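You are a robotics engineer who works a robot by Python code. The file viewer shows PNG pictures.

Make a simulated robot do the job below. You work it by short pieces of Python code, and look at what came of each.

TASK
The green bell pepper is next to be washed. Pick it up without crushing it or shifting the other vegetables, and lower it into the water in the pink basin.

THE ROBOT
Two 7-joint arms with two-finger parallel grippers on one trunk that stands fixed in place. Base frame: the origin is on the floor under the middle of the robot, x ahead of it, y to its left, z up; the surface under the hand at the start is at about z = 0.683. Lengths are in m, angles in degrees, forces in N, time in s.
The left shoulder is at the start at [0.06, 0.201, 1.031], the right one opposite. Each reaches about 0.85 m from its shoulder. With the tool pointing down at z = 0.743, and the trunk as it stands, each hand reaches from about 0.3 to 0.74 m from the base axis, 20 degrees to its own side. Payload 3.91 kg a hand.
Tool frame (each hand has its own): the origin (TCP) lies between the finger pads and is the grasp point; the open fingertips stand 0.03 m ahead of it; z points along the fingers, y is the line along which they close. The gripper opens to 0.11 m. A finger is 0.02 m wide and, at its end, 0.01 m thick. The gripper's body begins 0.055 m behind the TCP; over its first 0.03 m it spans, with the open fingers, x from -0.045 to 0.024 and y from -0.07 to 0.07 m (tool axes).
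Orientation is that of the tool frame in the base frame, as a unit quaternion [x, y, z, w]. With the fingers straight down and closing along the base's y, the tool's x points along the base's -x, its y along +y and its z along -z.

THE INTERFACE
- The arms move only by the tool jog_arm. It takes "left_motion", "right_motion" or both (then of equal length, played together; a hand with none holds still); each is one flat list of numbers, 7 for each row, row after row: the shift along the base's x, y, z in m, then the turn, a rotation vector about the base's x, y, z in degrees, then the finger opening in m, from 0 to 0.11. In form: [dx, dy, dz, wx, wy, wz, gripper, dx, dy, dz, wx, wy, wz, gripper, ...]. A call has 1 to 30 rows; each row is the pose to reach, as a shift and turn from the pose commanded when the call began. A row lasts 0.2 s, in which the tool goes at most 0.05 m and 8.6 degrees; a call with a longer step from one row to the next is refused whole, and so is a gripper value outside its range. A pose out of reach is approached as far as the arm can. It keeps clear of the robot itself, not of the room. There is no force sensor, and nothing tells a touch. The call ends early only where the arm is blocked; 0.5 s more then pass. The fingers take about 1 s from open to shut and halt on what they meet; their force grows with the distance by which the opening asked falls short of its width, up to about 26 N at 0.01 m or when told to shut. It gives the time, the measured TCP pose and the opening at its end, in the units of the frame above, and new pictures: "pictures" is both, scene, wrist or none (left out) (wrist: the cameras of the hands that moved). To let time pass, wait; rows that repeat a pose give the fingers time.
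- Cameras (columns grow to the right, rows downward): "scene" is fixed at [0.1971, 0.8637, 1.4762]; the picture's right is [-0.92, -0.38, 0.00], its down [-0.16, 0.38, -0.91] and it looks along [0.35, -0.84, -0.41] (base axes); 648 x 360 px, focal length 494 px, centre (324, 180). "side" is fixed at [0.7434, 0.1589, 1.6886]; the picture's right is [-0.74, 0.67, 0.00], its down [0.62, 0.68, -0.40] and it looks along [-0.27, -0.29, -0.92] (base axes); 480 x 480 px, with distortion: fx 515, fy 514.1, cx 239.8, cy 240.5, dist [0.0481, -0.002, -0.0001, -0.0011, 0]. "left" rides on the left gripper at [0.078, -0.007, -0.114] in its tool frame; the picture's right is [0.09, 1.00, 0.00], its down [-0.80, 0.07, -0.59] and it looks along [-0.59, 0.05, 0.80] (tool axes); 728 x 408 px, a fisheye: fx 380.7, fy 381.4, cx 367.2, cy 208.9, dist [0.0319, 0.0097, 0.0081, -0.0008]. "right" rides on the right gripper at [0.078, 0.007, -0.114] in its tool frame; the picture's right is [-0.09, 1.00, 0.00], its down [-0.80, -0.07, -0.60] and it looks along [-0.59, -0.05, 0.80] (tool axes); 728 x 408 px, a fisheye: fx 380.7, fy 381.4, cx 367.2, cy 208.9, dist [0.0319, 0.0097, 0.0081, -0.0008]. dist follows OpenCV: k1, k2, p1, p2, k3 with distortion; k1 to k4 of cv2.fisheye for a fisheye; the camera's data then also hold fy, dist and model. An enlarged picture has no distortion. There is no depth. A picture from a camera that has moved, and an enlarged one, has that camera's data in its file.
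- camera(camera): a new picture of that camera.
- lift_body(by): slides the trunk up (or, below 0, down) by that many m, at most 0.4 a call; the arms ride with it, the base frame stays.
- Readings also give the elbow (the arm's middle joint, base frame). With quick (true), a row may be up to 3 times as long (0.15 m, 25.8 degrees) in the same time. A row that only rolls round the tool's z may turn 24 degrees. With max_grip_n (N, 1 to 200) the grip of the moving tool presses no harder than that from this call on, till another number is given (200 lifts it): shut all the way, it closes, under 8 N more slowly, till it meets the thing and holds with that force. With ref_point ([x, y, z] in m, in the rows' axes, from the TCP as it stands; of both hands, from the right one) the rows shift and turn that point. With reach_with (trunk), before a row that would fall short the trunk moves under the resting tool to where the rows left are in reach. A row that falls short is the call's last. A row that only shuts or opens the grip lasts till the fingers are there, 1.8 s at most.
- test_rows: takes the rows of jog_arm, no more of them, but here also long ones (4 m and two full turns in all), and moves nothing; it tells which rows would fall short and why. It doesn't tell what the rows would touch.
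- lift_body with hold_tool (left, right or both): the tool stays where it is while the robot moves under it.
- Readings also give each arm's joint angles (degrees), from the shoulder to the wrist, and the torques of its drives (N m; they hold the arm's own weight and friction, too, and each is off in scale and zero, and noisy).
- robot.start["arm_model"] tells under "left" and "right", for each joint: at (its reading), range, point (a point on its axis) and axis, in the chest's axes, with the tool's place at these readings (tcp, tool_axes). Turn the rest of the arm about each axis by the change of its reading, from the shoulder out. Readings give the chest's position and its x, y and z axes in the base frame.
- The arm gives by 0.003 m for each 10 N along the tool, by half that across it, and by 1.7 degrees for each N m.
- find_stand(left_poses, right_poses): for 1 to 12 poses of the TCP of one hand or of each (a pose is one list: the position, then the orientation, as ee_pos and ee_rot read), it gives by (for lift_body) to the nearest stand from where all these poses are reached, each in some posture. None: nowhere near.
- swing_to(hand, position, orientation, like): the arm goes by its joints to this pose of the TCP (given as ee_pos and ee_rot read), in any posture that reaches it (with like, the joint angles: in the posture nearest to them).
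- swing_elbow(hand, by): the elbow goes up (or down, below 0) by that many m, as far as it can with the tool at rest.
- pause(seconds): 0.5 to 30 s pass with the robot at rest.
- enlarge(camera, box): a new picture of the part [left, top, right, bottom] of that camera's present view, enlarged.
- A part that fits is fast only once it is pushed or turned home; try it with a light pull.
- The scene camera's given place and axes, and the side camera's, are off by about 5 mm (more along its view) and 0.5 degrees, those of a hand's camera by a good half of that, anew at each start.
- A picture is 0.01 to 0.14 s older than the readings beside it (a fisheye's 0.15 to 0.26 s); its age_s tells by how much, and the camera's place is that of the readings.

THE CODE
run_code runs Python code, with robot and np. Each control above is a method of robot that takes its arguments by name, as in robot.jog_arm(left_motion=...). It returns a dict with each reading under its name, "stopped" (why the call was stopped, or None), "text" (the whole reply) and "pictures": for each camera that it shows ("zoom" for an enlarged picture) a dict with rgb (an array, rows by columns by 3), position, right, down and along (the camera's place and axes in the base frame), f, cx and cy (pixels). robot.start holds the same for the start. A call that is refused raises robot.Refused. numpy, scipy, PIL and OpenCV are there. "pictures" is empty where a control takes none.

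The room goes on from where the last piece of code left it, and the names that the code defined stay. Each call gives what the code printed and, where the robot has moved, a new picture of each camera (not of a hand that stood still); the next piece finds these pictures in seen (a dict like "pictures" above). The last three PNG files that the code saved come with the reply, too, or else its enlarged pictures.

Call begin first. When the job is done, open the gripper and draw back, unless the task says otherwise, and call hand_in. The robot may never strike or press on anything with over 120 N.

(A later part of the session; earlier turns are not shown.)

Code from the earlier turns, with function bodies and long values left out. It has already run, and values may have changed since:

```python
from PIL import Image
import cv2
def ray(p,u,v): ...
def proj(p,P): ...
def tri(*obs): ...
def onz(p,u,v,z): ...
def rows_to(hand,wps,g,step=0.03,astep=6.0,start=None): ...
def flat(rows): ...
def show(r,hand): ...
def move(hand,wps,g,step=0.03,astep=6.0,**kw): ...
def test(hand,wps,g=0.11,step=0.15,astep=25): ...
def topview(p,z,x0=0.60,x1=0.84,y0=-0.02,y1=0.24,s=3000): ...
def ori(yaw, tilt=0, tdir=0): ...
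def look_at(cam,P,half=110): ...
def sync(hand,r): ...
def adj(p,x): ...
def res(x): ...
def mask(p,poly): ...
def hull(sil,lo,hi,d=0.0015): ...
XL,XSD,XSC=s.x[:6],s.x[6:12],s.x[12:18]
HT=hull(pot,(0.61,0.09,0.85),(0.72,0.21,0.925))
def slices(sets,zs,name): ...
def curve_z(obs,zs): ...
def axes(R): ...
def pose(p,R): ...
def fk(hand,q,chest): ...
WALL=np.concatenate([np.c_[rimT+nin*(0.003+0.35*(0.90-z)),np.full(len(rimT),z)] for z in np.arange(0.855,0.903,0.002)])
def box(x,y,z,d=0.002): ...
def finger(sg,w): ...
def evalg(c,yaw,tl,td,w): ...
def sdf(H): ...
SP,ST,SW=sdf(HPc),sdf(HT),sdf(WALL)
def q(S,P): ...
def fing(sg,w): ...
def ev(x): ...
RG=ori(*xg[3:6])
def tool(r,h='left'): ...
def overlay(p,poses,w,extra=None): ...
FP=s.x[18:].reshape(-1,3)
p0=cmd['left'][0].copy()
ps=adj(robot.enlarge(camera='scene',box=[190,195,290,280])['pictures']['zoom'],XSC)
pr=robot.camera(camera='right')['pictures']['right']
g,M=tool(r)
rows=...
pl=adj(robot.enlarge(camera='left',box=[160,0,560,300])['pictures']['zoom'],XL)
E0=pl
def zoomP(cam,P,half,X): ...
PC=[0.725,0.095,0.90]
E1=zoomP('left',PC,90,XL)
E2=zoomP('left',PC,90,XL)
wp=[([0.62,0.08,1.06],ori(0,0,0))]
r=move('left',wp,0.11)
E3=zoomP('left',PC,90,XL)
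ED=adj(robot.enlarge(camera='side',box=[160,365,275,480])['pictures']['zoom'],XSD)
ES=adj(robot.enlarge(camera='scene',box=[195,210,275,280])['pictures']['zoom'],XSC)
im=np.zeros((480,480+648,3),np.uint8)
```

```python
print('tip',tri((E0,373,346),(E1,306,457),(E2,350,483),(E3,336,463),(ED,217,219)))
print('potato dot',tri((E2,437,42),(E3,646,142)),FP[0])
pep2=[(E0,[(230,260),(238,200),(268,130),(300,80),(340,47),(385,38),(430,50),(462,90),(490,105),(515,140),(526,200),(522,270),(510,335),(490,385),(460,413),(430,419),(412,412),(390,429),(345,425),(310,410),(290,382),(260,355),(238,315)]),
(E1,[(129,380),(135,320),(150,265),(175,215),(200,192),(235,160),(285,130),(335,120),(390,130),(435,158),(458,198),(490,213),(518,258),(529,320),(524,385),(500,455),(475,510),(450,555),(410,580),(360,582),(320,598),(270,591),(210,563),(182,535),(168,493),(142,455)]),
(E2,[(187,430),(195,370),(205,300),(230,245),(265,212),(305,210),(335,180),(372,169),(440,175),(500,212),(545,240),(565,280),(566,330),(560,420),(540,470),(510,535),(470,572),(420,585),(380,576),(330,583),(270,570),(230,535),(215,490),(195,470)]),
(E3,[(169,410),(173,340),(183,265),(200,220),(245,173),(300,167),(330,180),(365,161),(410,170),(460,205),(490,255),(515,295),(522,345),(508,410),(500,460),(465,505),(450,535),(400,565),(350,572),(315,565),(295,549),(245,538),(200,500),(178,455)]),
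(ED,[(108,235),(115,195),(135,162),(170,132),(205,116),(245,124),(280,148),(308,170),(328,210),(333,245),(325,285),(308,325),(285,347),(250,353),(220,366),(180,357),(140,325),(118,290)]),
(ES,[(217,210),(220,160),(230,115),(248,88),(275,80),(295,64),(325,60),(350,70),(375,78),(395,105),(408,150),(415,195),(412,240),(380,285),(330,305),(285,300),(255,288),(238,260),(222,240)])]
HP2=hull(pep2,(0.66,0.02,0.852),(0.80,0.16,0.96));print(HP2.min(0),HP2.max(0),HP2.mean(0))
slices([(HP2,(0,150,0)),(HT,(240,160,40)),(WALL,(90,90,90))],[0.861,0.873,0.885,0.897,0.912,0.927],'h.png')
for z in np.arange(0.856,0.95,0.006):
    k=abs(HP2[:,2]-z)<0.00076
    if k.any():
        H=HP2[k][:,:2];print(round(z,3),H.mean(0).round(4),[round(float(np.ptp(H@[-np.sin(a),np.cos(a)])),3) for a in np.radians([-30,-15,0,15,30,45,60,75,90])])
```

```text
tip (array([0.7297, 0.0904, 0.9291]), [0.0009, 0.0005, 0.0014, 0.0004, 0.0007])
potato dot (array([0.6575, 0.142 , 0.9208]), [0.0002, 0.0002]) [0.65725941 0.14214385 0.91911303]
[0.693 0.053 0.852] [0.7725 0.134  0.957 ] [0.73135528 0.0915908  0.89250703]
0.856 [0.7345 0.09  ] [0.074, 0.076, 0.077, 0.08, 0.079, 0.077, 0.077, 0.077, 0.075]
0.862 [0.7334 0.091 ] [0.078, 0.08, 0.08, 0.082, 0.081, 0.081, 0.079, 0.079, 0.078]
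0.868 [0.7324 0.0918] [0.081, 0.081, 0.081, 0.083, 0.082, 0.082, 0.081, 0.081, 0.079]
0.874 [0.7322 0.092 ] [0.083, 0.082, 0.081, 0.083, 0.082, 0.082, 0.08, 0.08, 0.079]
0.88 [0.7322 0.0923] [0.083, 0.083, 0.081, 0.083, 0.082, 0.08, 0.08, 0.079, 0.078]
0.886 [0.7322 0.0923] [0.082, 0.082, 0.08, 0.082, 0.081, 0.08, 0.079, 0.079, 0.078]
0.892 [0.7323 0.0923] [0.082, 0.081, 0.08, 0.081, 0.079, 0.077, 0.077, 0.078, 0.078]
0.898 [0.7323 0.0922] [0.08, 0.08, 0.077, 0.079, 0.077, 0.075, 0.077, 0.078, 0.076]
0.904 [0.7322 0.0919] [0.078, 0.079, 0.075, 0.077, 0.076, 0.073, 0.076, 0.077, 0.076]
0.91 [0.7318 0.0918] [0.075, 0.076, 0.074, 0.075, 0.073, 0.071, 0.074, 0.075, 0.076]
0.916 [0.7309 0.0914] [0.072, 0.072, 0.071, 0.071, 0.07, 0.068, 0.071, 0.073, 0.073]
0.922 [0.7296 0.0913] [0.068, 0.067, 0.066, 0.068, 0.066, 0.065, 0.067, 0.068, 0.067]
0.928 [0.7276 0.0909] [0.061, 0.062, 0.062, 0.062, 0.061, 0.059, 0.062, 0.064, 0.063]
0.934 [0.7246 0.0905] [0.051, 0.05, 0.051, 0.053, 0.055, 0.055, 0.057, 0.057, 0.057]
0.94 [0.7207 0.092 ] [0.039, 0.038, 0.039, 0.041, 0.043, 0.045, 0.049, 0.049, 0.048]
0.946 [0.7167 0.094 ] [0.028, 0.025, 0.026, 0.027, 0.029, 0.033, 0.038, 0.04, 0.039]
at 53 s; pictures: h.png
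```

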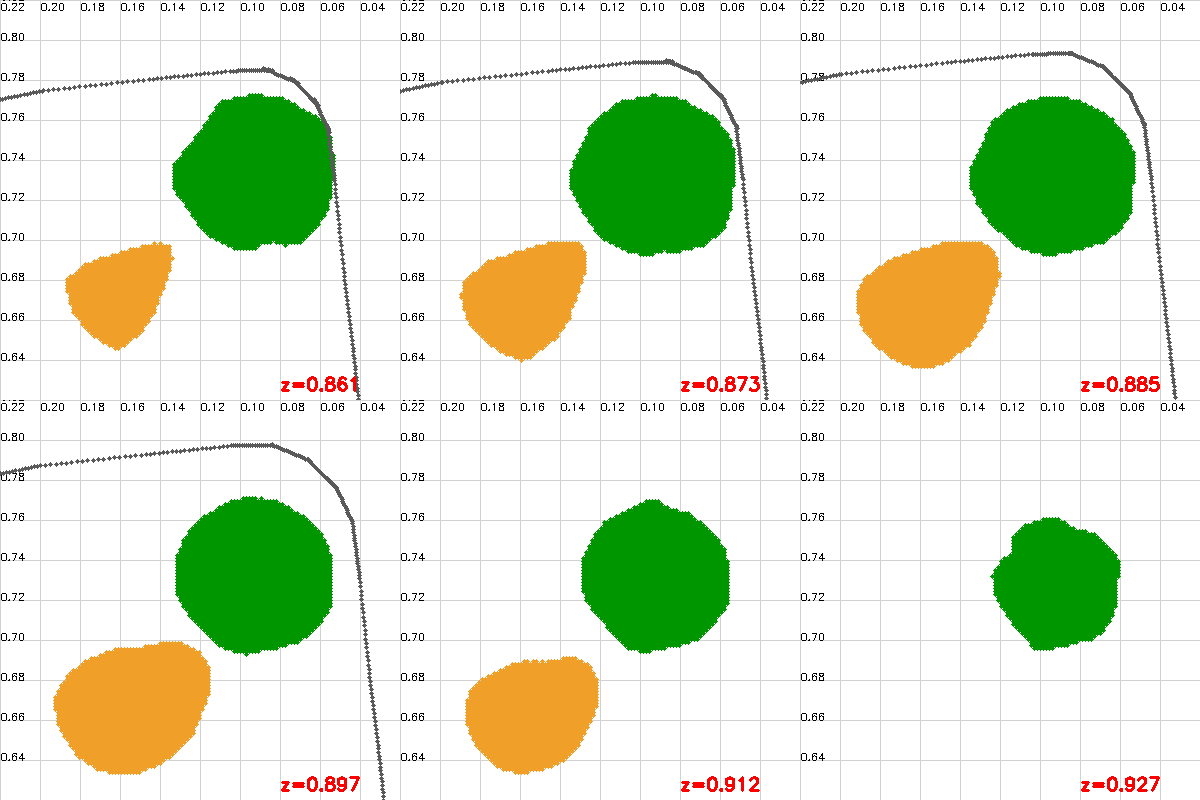

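```python
R2=ori(25,14.5,23);M2=R2.as_matrix()
FW=np.array([np.cos(np.radians(25)),np.sin(np.radians(25)),0])
def tcp_for(xy,ztip,M=M2,lead=0.004):
    # the point of the finger's centre line 'lead' above the tip lies on the pepper's axis
    c=np.array([xy[0],xy[1],ztip+lead*(-M[2,2])])
    return c-(0.03-lead)*M[:,2]+0.0025*FW
Ga=tcp_for((0.732,0.092),0.905);Gb=tcp_for((0.739,0.107),0.884)
for g in (Ga,Gb):
    wr=g-0.205*M2[:,2];print(g.round(4),np.hypot(wr[0]-0.0605,wr[1]-0.2005).round(4),wr[2].round(3))
SP2=sdf(HP2[HP2[:,2]<0.937])
for g,w,sh in ((Ga,0.086,[0,0,0]),(Gb,0.087,[0.007,0.015,0])):
    Pa=fing(1,w)@M2.T+g-0.0025*FW;Pb=fing(-1,w)@M2.T+g-0.0025*FW
    print(np.round([q(SP2,Pa-sh),q(ST,Pa),q(SP2,Pb-sh),q(SW,Pb),np.linalg.norm(Pa-[0.756,0.186,0.88],axis=1).min()-0.027],4))
test('left',[(Ga+[-0.01,0,0.09],R2),(Ga+[0,0,0.04],R2),(Ga,R2),(Gb+[0,0,0.02],R2),(Gb,R2),(Gb+[0,0,0.08],R2)])
r=move('left',[(Ga+[-0.01,0,0.09],R2),(Ga+[0,0,0.035],R2)],0.088,step=0.02,astep=4,max_grip_n=9)
r=robot.pause(seconds=0.6);show(r,'left')
pl=adj(robot.enlarge(camera='left',box=[160,0,560,300])['pictures']['zoom'],XL)
Image.fromarray(overlay(pl,[(tool(r),(255,0,0)),((Ga-0.0025*FW,M2),(255,255,255))],r['left_width'],[[0.7297,0.0904,0.9291],[0.732,0.092,0.905]])).save('o1.png')
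```

```text
[0.7283 0.0905 0.934 ] 0.634 1.133
[0.7353 0.1055 0.913 ] 0.638 1.112
[ 0.0058  0.0046  0.0044 -0.      0.0346]
[0.003  0.0065 0.0027 0.0055 0.0131]
every row is in reach
t 55.3 stopped None pos [0.7275, 0.0909, 0.9679] rot [-0.215, 0.968, 0.024, 0.127] w 0.0879
  q [-14.5, 76.8, -7.4, 26.8, -22.2, 69.6, 42.5] tau [-7.1, -21.49, 0.86, -5.62, -0.16, -0.28, -0.08] elbow [0.3789, 0.1503, 1.2165] chest [0.0026, -0.001, 1.1158]
t 55.9 stopped None pos [0.7274, 0.0907, 0.9683] rot [-0.215, 0.968, 0.024, 0.127] w 0.0879
  q [-14.5, 76.8, -7.4, 26.9, -22.2, 69.5, 42.5] tau [-7.4, -21.11, 0.92, -5.72, -0.14, -0.19, -0.05] elbow [0.3793, 0.15, 1.2146] chest [0.0024, -0.0011, 1.1158]
at 56 s; pictures: scene, left, side, o1.png
```

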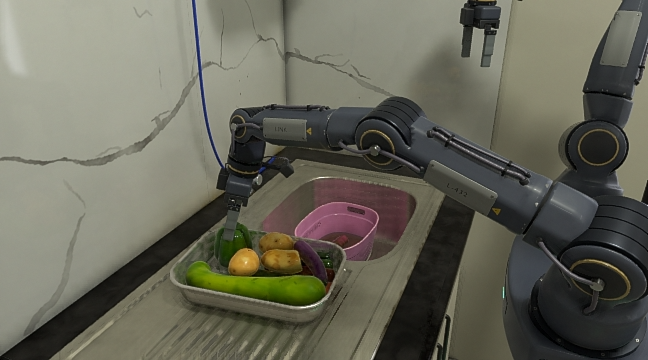

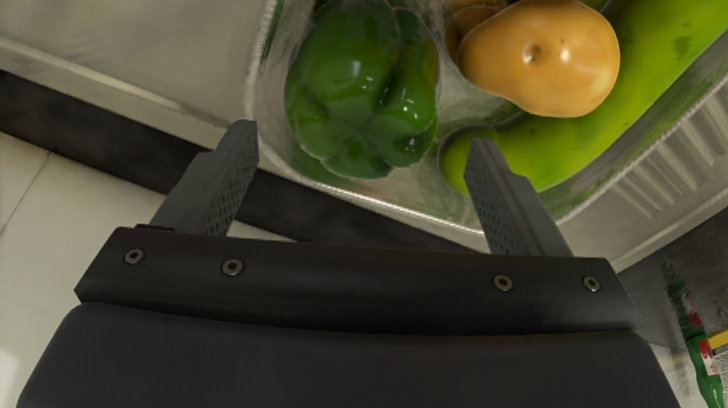

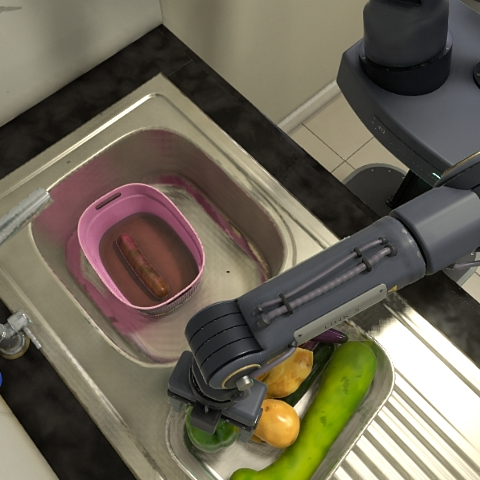

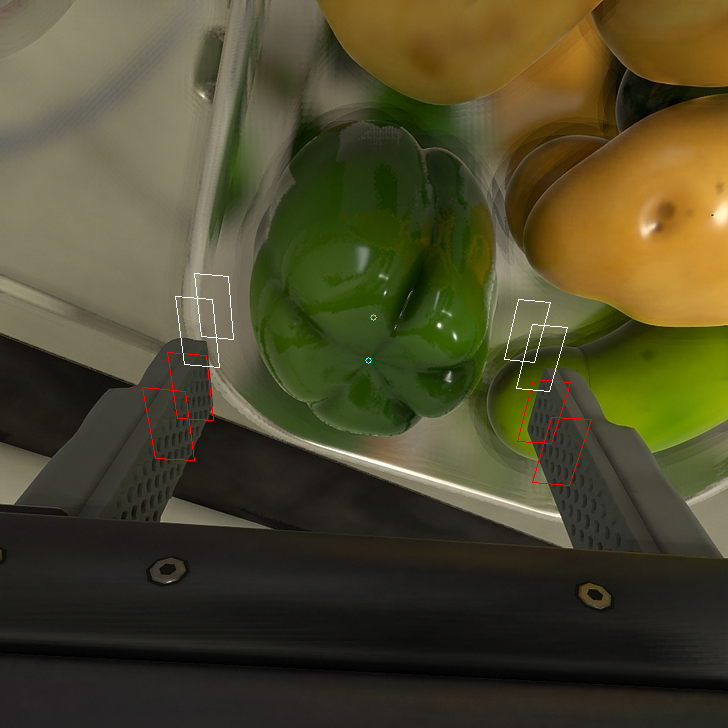

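```python
Y2=M2[:,1]
Ga2=Ga+0.0012*Y2+0.0007*FW
r=move('left',[(Ga2+[0,0,0.02],R2),(Ga2,R2)],0.081,step=0.005)
r=robot.pause(seconds=0.5);show(r,'left')
ps2=adj(robot.enlarge(camera='scene',box=[195,210,275,280])['pictures']['zoom'],XSC)
r=robot.jog_arm(left_motion=[0,0,0,0,0,0,0.0]*3,max_grip_n=7.5);show(r,'left')
r=robot.pause(seconds=0.7);show(r,'left')
pl=adj(robot.enlarge(camera='left',box=[160,0,560,300])['pictures']['zoom'],XL)
pd=robot.enlarge(camera='side',box=[155,350,285,480])
```

```text
t 58.1 stopped None pos [0.728, 0.0921, 0.9351] rot [-0.214, 0.968, 0.025, 0.125] w 0.0811
  q [-13.5, 79.4, -7.7, 27.4, -22.3, 66.3, 43.0] tau [-7.14, -20.85, 0.88, -5.94, -0.12, -0.11, -0.11] elbow [0.3814, 0.1501, 1.2011] chest [0.0024, -0.0011, 1.1158]
t 58.6 stopped None pos [0.7279, 0.092, 0.9351] rot [-0.214, 0.968, 0.025, 0.125] w 0.0811
  q [-13.5, 79.4, -7.7, 27.4, -22.3, 66.4, 43.0] tau [-7.38, -21.33, 0.81, -5.6, -0.16, -0.22, -0.06] elbow [0.3814, 0.1501, 1.2011] chest [0.0024, -0.0011, 1.1158]
t 60.0 stopped None pos [0.7287, 0.0924, 0.9339] rot [-0.215, 0.968, 0.023, 0.124] w 0.0723
  q [-13.3, 79.5, -7.5, 27.2, -22.1, 66.4, 42.8] tau [-7.37, -21.93, 0.74, -5.54, -0.19, -0.28, -0.02] elbow [0.3836, 0.1499, 1.1989] chest [0.0025, -0.0011, 1.1158]
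t 60.7 stopped None pos [0.7287, 0.0924, 0.9339] rot [-0.215, 0.968, 0.022, 0.124] w 0.0724
  q [-13.3, 79.5, -7.5, 27.2, -22.1, 66.4, 42.8] tau [-7.33, -21.76, 0.7, -5.81, -0.23, -0.19, -0.07] elbow [0.3789, 0.1499, 1.1992] chest [0.0025, -0.0011, 1.1158]
at 61 s; pictures: scene, left, side, 147_zoom.png, 150_zoom.png, 151_zoom.png
```

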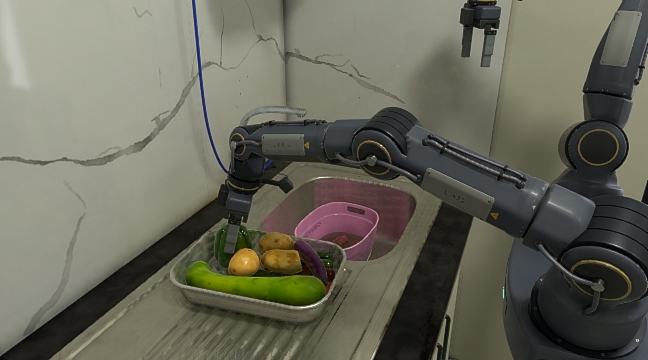

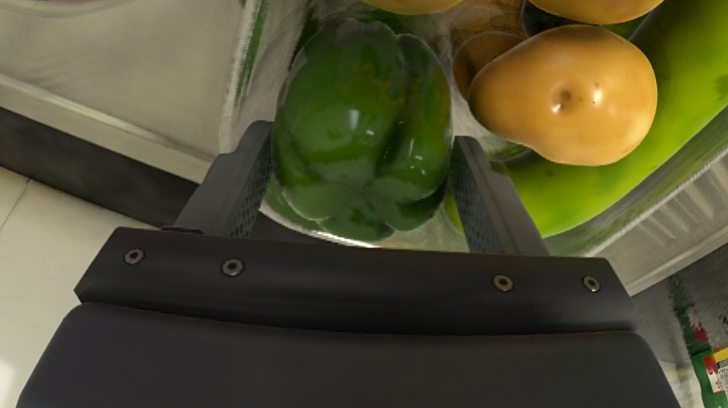

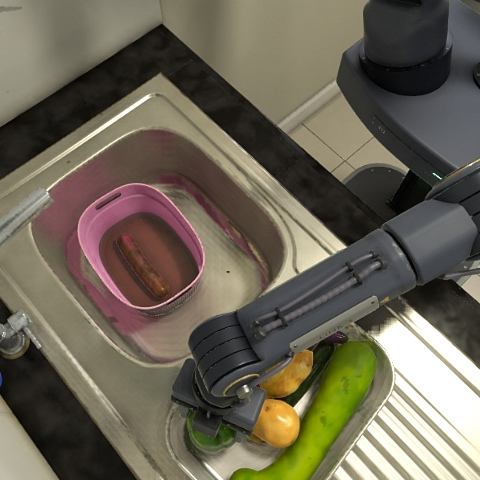

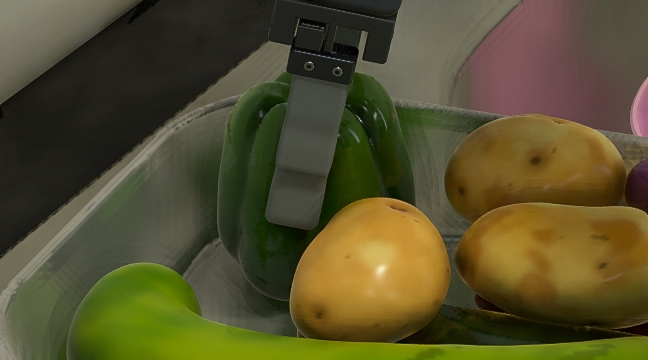

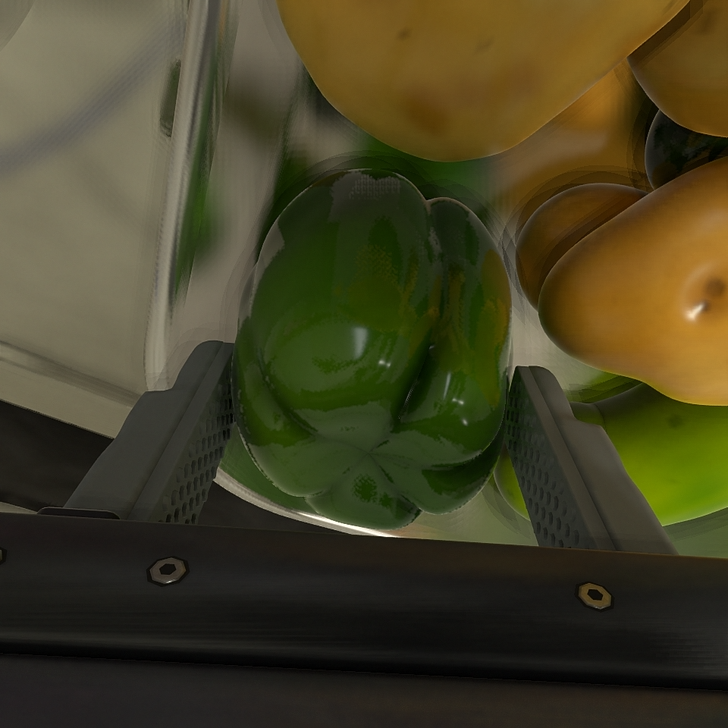

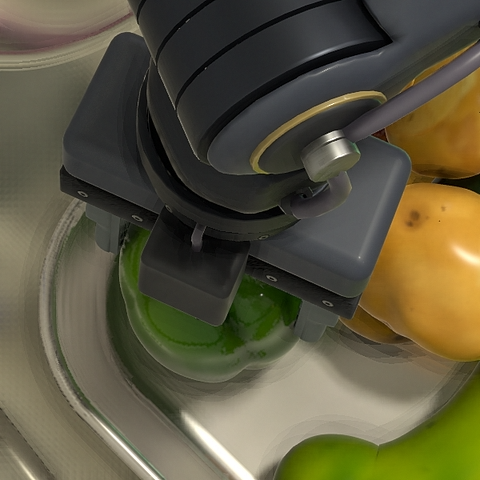

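```python
pl_a=pl
D=np.array([0.007,0.014,0])
r=move('left',[(Ga2+[0,0,0.005],R2),(Ga2+D+[0,0,0.005],R2)],0.0,step=0.002,max_grip_n=9)
r=robot.pause(seconds=1.5);show(r,'left')
pl=adj(robot.enlarge(camera='left',box=[160,0,560,300])['pictures']['zoom'],XL)
ps2=adj(robot.enlarge(camera='scene',box=[195,210,275,280])['pictures']['zoom'],XSC)
```

```text
t 63.8 stopped None pos [0.7351, 0.106, 0.9395] rot [-0.213, 0.968, 0.024, 0.128] w 0.0717
  q [-12.1, 80.0, -7.5, 24.4, -22.0, 67.8, 40.8] tau [-6.12, -20.3, 0.39, -4.75, -0.25, 0.01, -0.02] elbow [0.3842, 0.157, 1.1963] chest [0.0024, -0.0012, 1.1158]
t 65.3 stopped None pos [0.7349, 0.106, 0.9393] rot [-0.213, 0.968, 0.024, 0.128] w 0.0696
  q [-12.1, 79.9, -7.5, 24.7, -22.0, 67.6, 40.9] tau [-6.89, -19.25, 0.84, -4.74, -0.04, 0.04, -0.07] elbow [0.3826, 0.1589, 1.1955] chest [0.0023, -0.001, 1.1158]
at 65 s; pictures: scene, left, side, 155_zoom.png, 156_zoom.png
```

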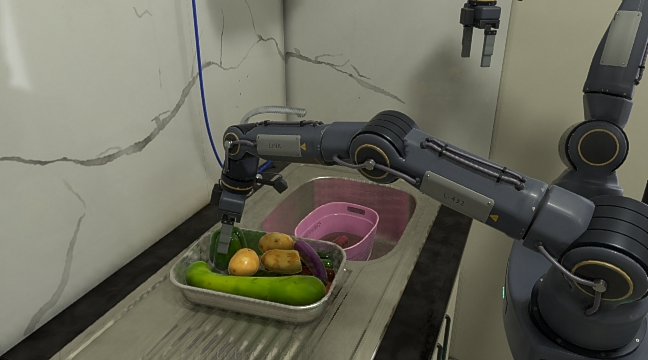

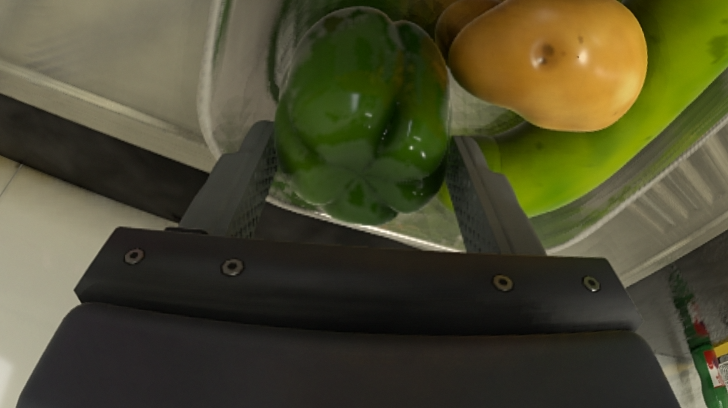

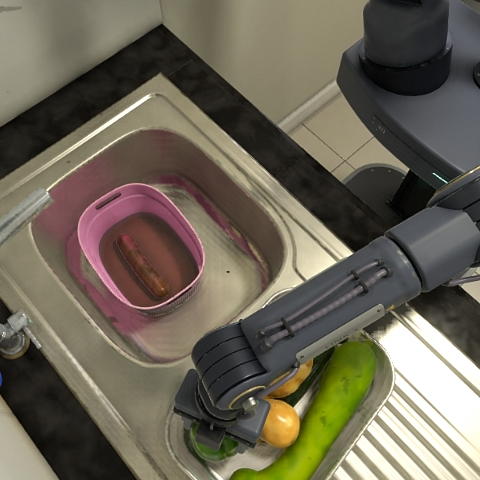

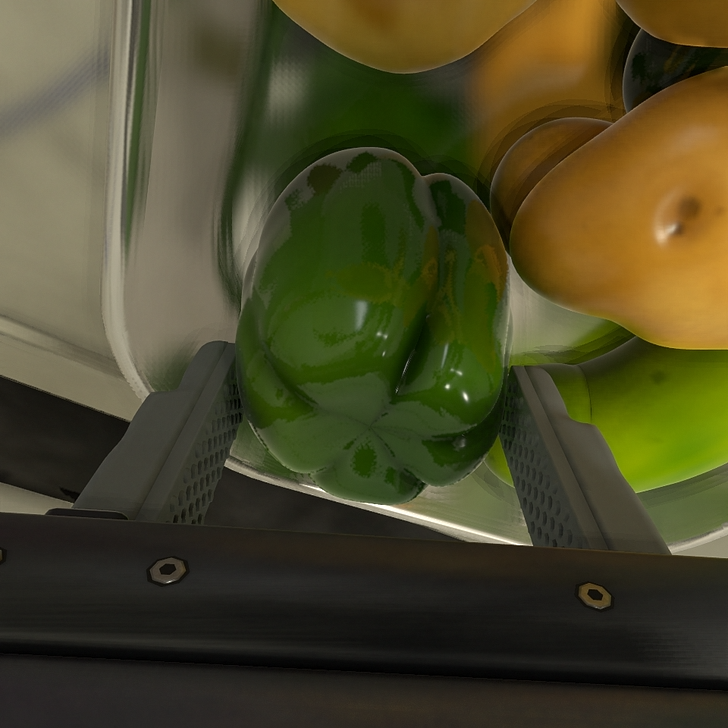

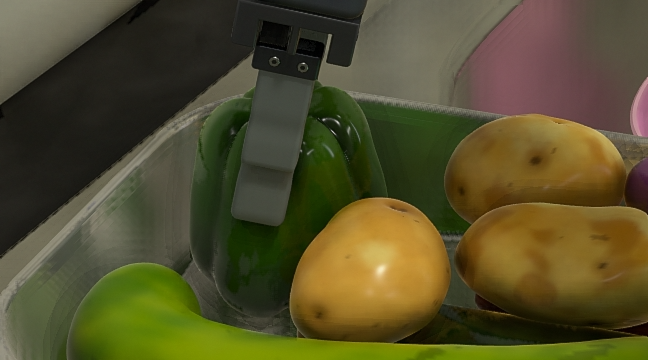

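```python
def tau(n=6,h='left'):
    T=[robot.camera(camera='scene') for _ in range(0)]
    T=[robot.pause(seconds=0.5) for _ in range(n)]
    return np.mean([t[h+'_joint torques'] for t in T],0).round(2),[t[h+'_width'] for t in T],T[-1]
print(tau(3)[:2])
rows=[]
for w in (0.073,0.077,0.082,0.088): rows+= [0,0,0,0,0,0,w]
r=robot.jog_arm(left_motion=rows);show(r,'left')
a=tau(4);print(a[:2]);r=a[2]
F0=adj(robot.enlarge(camera='left',box=[160,0,560,300])['pictures']['zoom'],XL)
FS=adj(robot.enlarge(camera='scene',box=[195,210,275,280])['pictures']['zoom'],XSC)
FD=adj(robot.enlarge(camera='side',box=[160,365,275,480])['pictures']['zoom'],XSD)
```

```text
(array([ -6.77, -19.39,   0.82,  -4.78,  -0.03,  -0.  ,  -0.06]), [0.0696, 0.0696, 0.0696])
t 68.6 stopped None pos [0.7346, 0.1052, 0.939] rot [-0.215, 0.968, 0.023, 0.126] w 0.0877
  q [-12.0, 79.8, -7.4, 24.8, -21.9, 67.6, 40.8] tau [-7.49, -20.84, 0.82, -5.99, -0.15, -0.17, -0.06] elbow [0.3841, 0.1571, 1.1962] chest [0.0025, -0.001, 1.1158]
(array([ -7.31, -21.23,   0.83,  -5.73,  -0.14,  -0.21,  -0.05]), [0.0877, 0.0877, 0.0877, 0.0877])
at 71 s; pictures: scene, left, side, 166_zoom.png, 167_zoom.png, 168_zoom.png
```

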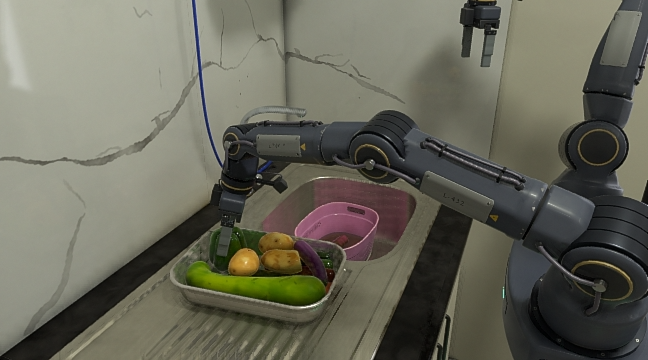

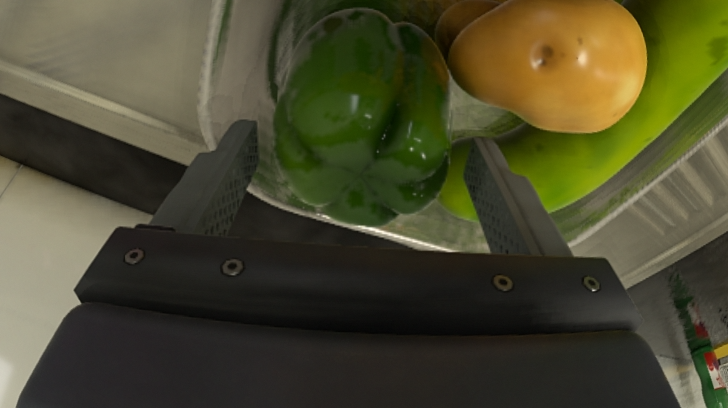

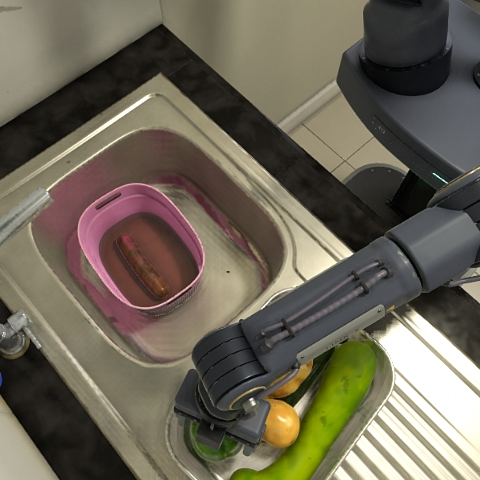

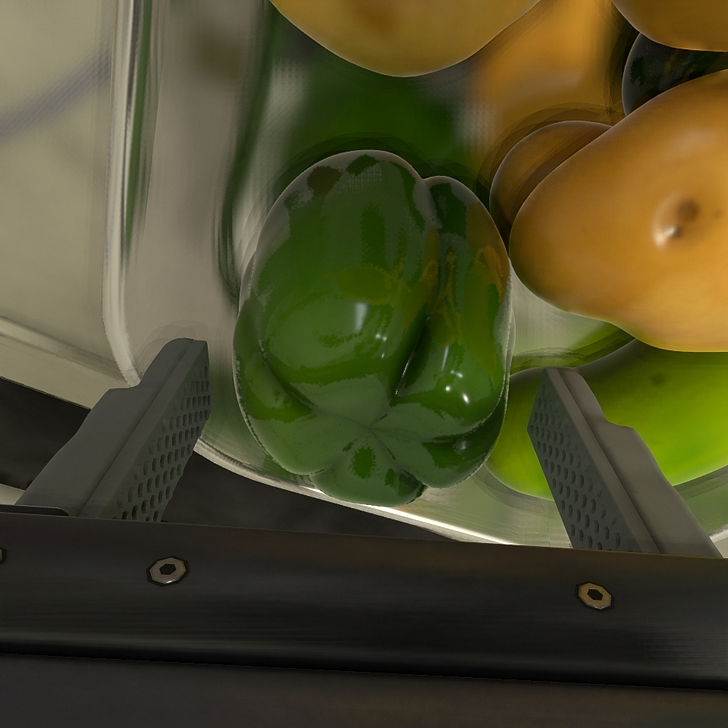

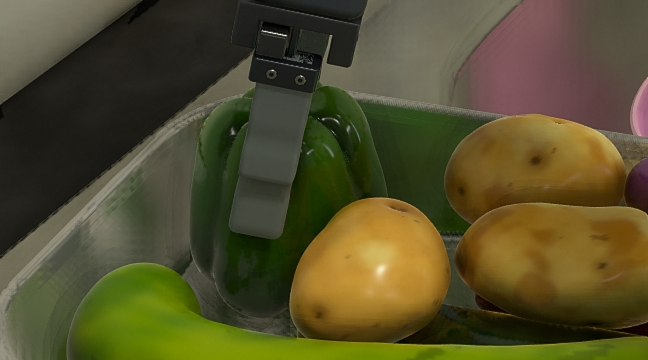

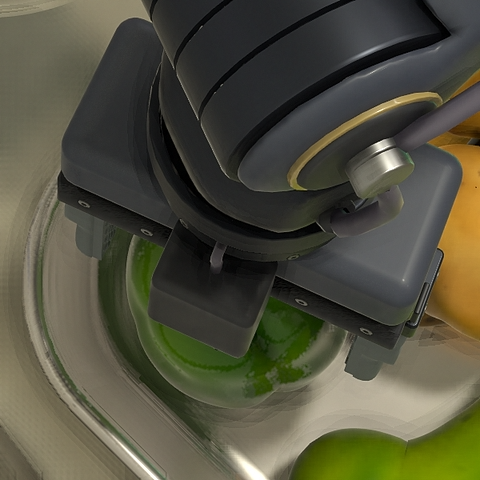

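```python
tipn=onz(F0,368,426,0.9291);print(tipn, 'potato',onz(F0,712,215,0.92))
sh=np.r_[tipn[:2]-[0.7297,0.0904],0];print(sh)
ims=[]
for p in (F0,FS,FD):
    im=p['rgb'].copy();m=np.zeros(im.shape[:2],np.uint8)
    for u,v in np.round(proj(p,HP2[HP2[:,2]<0.937]+sh)).astype(int): cv2.circle(m,(u,v),2,1,-1)
    m=cv2.morphologyEx(m,cv2.MORPH_CLOSE,np.ones((9,9),np.uint8))
    cs,_=cv2.findContours(m,cv2.RETR_EXTERNAL,cv2.CHAIN_APPROX_NONE);cv2.drawContours(im,cs,-1,(255,0,0),1)
    ims.append(cv2.resize(im,(int(im.shape[1]*480/im.shape[0]),480)))
Image.fromarray(np.hstack(ims)).save('f.png')
CEN=np.array([0.7322,0.0922])+sh[:2]
ZUC=np.array([0.756,0.186,0.88])
def ev2(x,zt):
    dx,dy,yaw,tl,td,w=x
    M=ori(yaw,tl,td).as_matrix()
    c=np.array([CEN[0]+dx,CEN[1]+dy,zt+0.012]);g=c-0.018*M[:,2]
    Pa=fing(1,w)@M.T+g;Pb=fing(-1,w)@M.T+g;wr=g-0.205*M[:,2]
    return np.array([q(SP2,Pa-sh),q(ST,Pa),q(SP2,Pb-sh),q(SW,Pb),np.linalg.norm(Pa-ZUC,axis=1).min()-0.027]),np.hypot(wr[0]-0.0605,wr[1]-0.2005),g
print(CEN)
for zt in (0.866,0.870,0.874):
    for yaw in (20,25,30,35):
        tl={20:14,25:15,30:16,35:17}[yaw]
        a=ev2([0,0,yaw,tl,yaw-3,0.085],zt);print(zt,yaw,a[0].round(4),round(a[1],4))
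```

```text
[0.7325 0.1048 0.9291] potato [0.659  0.1368 0.92  ]
[0.0028 0.0144 0.    ]
[0.735  0.1066]
0.866 20 [0.0016 0.0046 0.0003 0.0001 0.0121] 0.6325
0.866 25 [ 0.0022 -0.0007 -0.0003  0.0019  0.0158] 0.6316
0.866 30 [ 0.0025 -0.0053 -0.001   0.0022  0.0197] 0.6316
0.866 35 [ 0.0026 -0.0096 -0.0015  0.0023  0.0238] 0.6324
0.87 20 [0.0016 0.0057 0.0002 0.0023 0.0112] 0.6325
0.87 25 [ 0.0022  0.0008 -0.0003  0.0025  0.0149] 0.6316
0.87 30 [ 0.0023 -0.0042 -0.0003  0.0036  0.0189] 0.6316
0.87 35 [ 0.0027 -0.0084 -0.0011  0.0032  0.0231] 0.6324
0.874 20 [0.0016 0.0067 0.0003 0.0038 0.0106] 0.6325
0.874 25 [ 0.0021  0.002  -0.0003  0.0042  0.0143] 0.6316
0.874 30 [ 0.0024 -0.0031 -0.      0.0047  0.0184] 0.6316
0.874 35 [ 0.0027 -0.0075  0.0001  0.0051  0.0227] 0.6324
at 71 s; pictures: f.png
```

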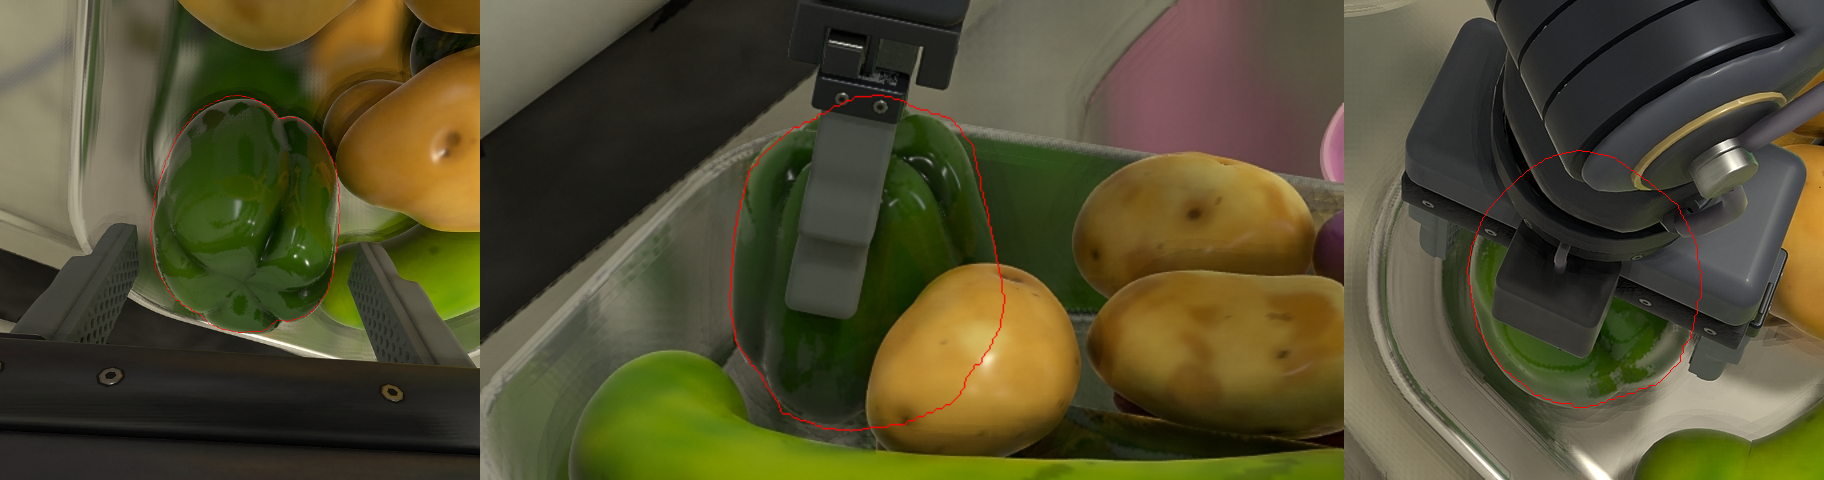

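```python
tv=topview(ED,0.880,x0=0.68,x1=0.785,y0=0.04,y1=0.145,s=7000)
c=(int((0.145-0.0922)*7000),int((0.785-0.7322)*7000))
for yaw,col in((20,(255,0,0)),(32,(0,128,255))):
    a=np.radians(yaw);Y=np.array([-np.sin(a),np.cos(a)]);X=np.array([np.cos(a),np.sin(a)])
    for sg in(1,-1):
        P=[np.array([0.7322,0.0922])+sg*0.041*Y+t*X for t in(-0.01,0.01)]
        cv2.line(tv,*[(int((0.145-p[1])*7000),int((0.785-p[0])*7000)) for p in P],col,2)
cv2.circle(tv,c,4,(255,255,255),-1)
Image.fromarray(tv).save('tv.png')
```

```text
at 71 s; pictures: tv.png
```

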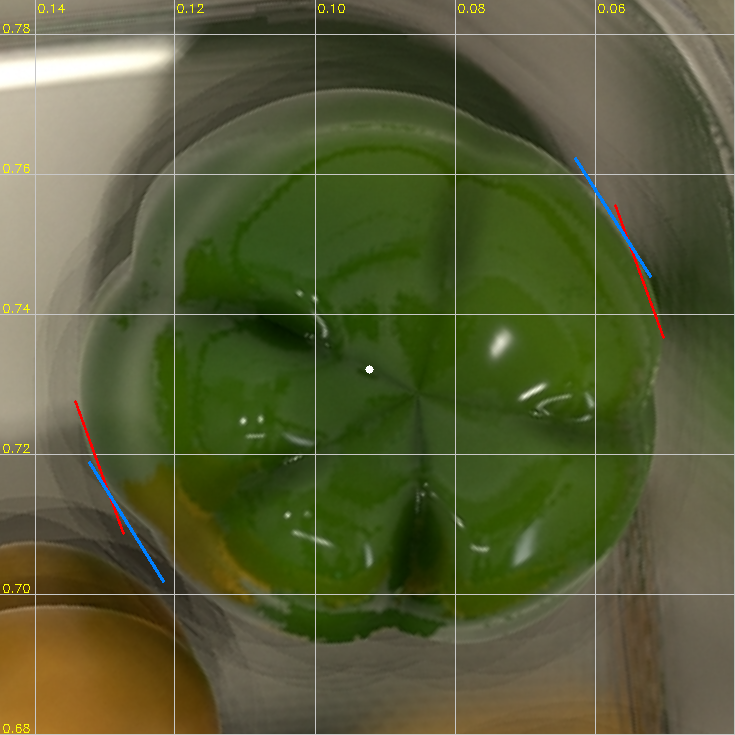

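```python
R3=ori(20,14,17);M3=R3.as_matrix();FW=np.array([np.cos(np.radians(20)),np.sin(np.radians(20)),0])
CEN=np.array([0.7355,0.107])
G3=np.array([CEN[0],CEN[1],0.869+0.012])-0.018*M3[:,2]+0.003*FW+0.0005*M3[:,1];print(G3)
test('left',[(G3+[0,0,0.04],R3),(G3,R3)])
r=move('left',[(G3+[0,0,0.04],R3),(G3+[0,0,0.012],R3)],0.087,step=0.005,astep=2)
a=tau(2);print(a[:2]);r=a[2];show(r,'left')
pl=adj(robot.enlarge(camera='left',box=[160,0,560,300])['pictures']['zoom'],XL)
ps2=adj(robot.enlarge(camera='scene',box=[195,210,275,280])['pictures']['zoom'],XSC)
pd=adj(robot.enlarge(camera='side',box=[160,365,275,480])['pictures']['zoom'],XSD)
```

```text
[0.73398449 0.10722297 0.89845899]
every row is in reach
t 72.7 stopped None pos [0.7325, 0.107, 0.9106] rot [-0.172, 0.977, 0.014, 0.123] w 0.0877
  q [-10.6, 80.5, -6.5, 27.8, -21.8, 63.1, 36.2] tau [-7.26, -21.39, 0.79, -5.47, -0.15, -0.32, -0.02] elbow [0.3891, 0.1627, 1.1858] chest [0.0025, -0.001, 1.1158]
(array([ -7.3 , -21.32,   1.  ,  -5.68,  -0.12,  -0.2 ,  -0.07]), [0.0877, 0.0877])
t 73.7 stopped None pos [0.7324, 0.1068, 0.9109] rot [-0.172, 0.977, 0.014, 0.123] w 0.0877
  q [-10.6, 80.5, -6.4, 27.8, -21.8, 63.2, 36.2] tau [-7.25, -21.15, 1.02, -5.66, -0.13, -0.22, -0.07] elbow [0.3891, 0.1627, 1.1858] chest [0.0025, -0.001, 1.1158]
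at 74 s; pictures: scene, left, side, 174_zoom.png, 175_zoom.png, 176_zoom.png
```

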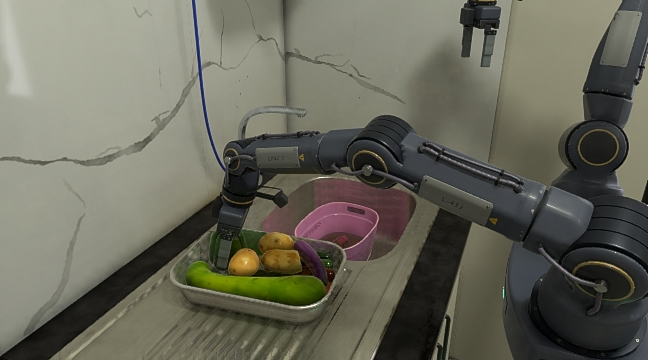

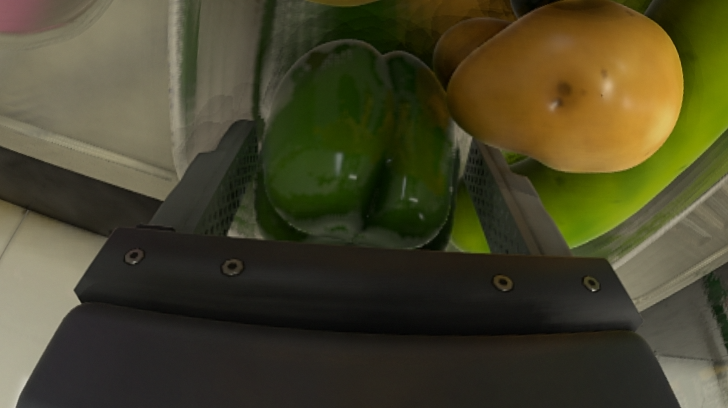

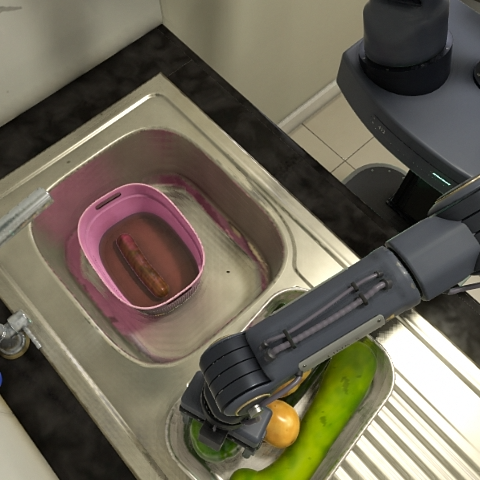

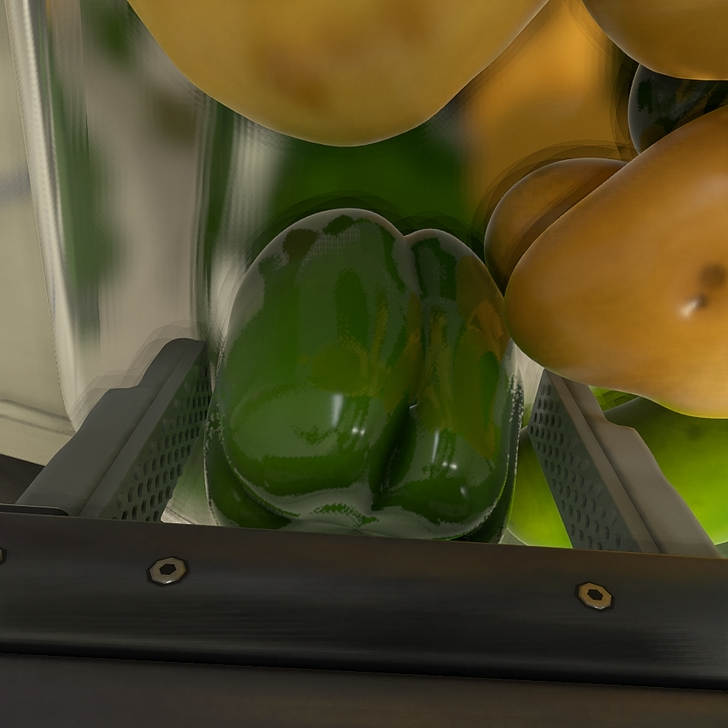

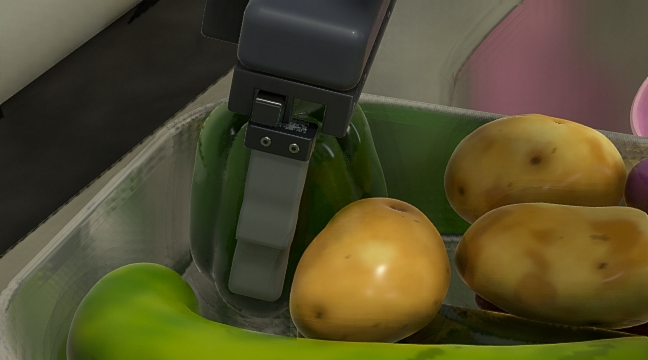

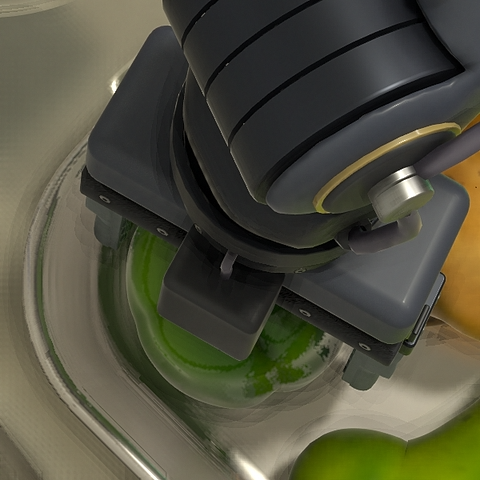

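```python
G4=G3-0.0006*M3[:,1]+0.001*FW
r=move('left',[(G4+[0,0,0.012],R3),(G4+[0,0,0.011],R3),(G4+[0,0,0.0105],R3),(G4,R3)],0.084,step=0.003)
a=tau(2);print(a[:2]);r=a[2];show(r,'left')
pl=adj(robot.enlarge(camera='left',box=[160,0,560,300])['pictures']['zoom'],XL)
ps2=adj(robot.enlarge(camera='scene',box=[195,210,275,280])['pictures']['zoom'],XSC)
```

```text
t 75.5 stopped None pos [0.7347, 0.1065, 0.8989] rot [-0.172, 0.977, 0.016, 0.122] w 0.0836
  q [-10.1, 82.6, -6.5, 25.6, -21.7, 63.4, 35.8] tau [-7.15, -21.22, 0.92, -5.89, -0.12, -0.16, -0.09] elbow [0.3893, 0.1603, 1.1754] chest [0.0025, -0.001, 1.1158]
(array([ -7.18, -21.69,   0.72,  -5.66,  -0.18,  -0.17,  -0.07]), [0.0837, 0.0837])
t 76.5 stopped None pos [0.7348, 0.1064, 0.8991] rot [-0.172, 0.977, 0.016, 0.122] w 0.0837
  q [-10.2, 82.6, -6.5, 25.6, -21.7, 63.4, 35.8] tau [-7.13, -21.58, 0.72, -5.71, -0.19, -0.16, -0.08] elbow [0.3893, 0.1603, 1.1754] chest [0.0025, -0.0011, 1.1158]
at 77 s; pictures: scene, left, side, 181_zoom.png, 182_zoom.png
```

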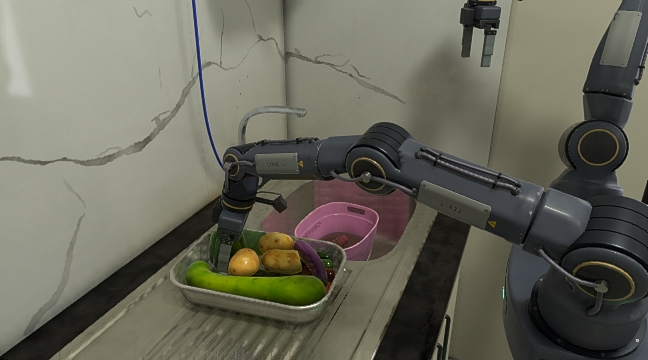

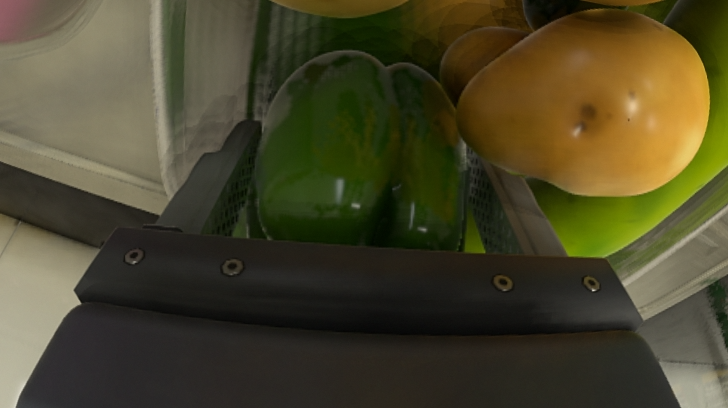

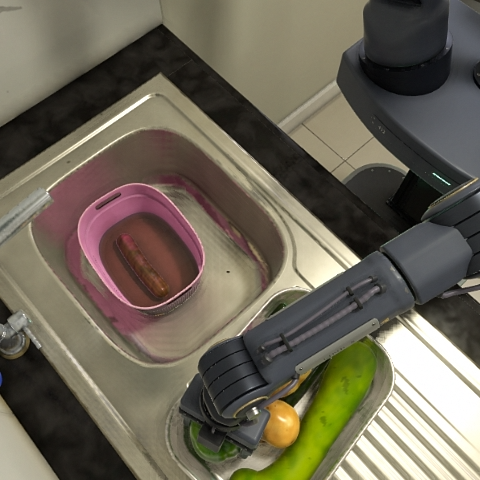

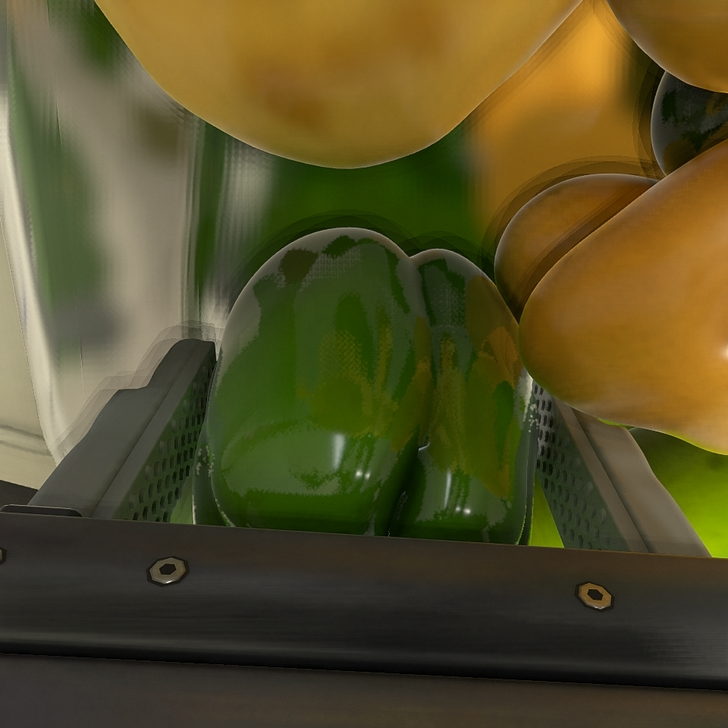

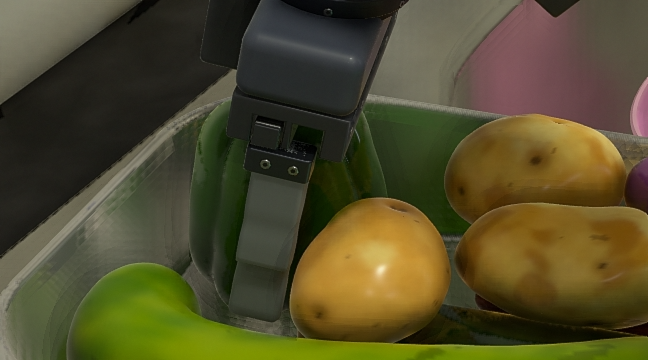

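```python
r=robot.jog_arm(left_motion=[0,0,0,0,0,0,0.0]*3,max_grip_n=7.5);show(r,'left')
r=robot.pause(seconds=0.5)
r=robot.jog_arm(left_motion=[0,0,0,0,0,0,0.0]*2,max_grip_n=10)
a=tau(3);print(a[:2]);r=a[2];TG=tool(r)
H0=adj(robot.enlarge(camera='left',box=[160,0,560,300])['pictures']['zoom'],XL)
r=move('left',[(G4+[0.001,-0.001,0.010],R3)],0.0,step=0.002)
H1=adj(robot.enlarge(camera='left',box=[160,0,560,300])['pictures']['zoom'],XL)
a=tau(6);print(a[:2]);r=a[2]
H2=adj(robot.enlarge(camera='left',box=[160,0,560,300])['pictures']['zoom'],XL)
ps2=adj(robot.enlarge(camera='scene',box=[195,210,275,280])['pictures']['zoom'],XSC)
def strip(*ps): return np.hstack([p['rgb'][150:560,150:600] for p in ps])
Image.fromarray(strip(H0,H1,H2)).save('s1.png');Image.fromarray(ps2['rgb']).save('s2.png')
```

```text
t 77.7 stopped None pos [0.7346, 0.1069, 0.8993] rot [-0.172, 0.977, 0.013, 0.122] w 0.0806
  q [-10.0, 82.4, -6.4, 25.9, -21.6, 63.1, 35.8] tau [-7.49, -21.46, 1.24, -5.87, -0.02, -0.3, -0.1] elbow [0.389, 0.1632, 1.1805] chest [0.0025, -0.001, 1.1158]
(array([ -7.65, -21.77,   0.98,  -5.91,  -0.07,  -0.28,  -0.05]), [0.0795, 0.0795, 0.0795])
t 82.0 stopped None pos [0.7361, 0.1066, 0.9097] rot [-0.172, 0.977, 0.013, 0.121] w 0.0795
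  q [-10.4, 81.8, -6.3, 25.4, -21.5, 64.4, 35.6] tau [-7.84, -21.99, 1.0, -6.45, -0.13, -0.23, -0.09] elbow [0.3882, 0.1612, 1.1823] chest [0.0026, -0.001, 1.1158]
(array([ -7.8 , -22.5 ,   0.96,  -6.18,  -0.15,  -0.29,  -0.06]), [0.0795, 0.0795, 0.0795, 0.0795, 0.0795, 0.0795])
at 85 s; pictures: scene, left, side, s1.png, s2.png
```

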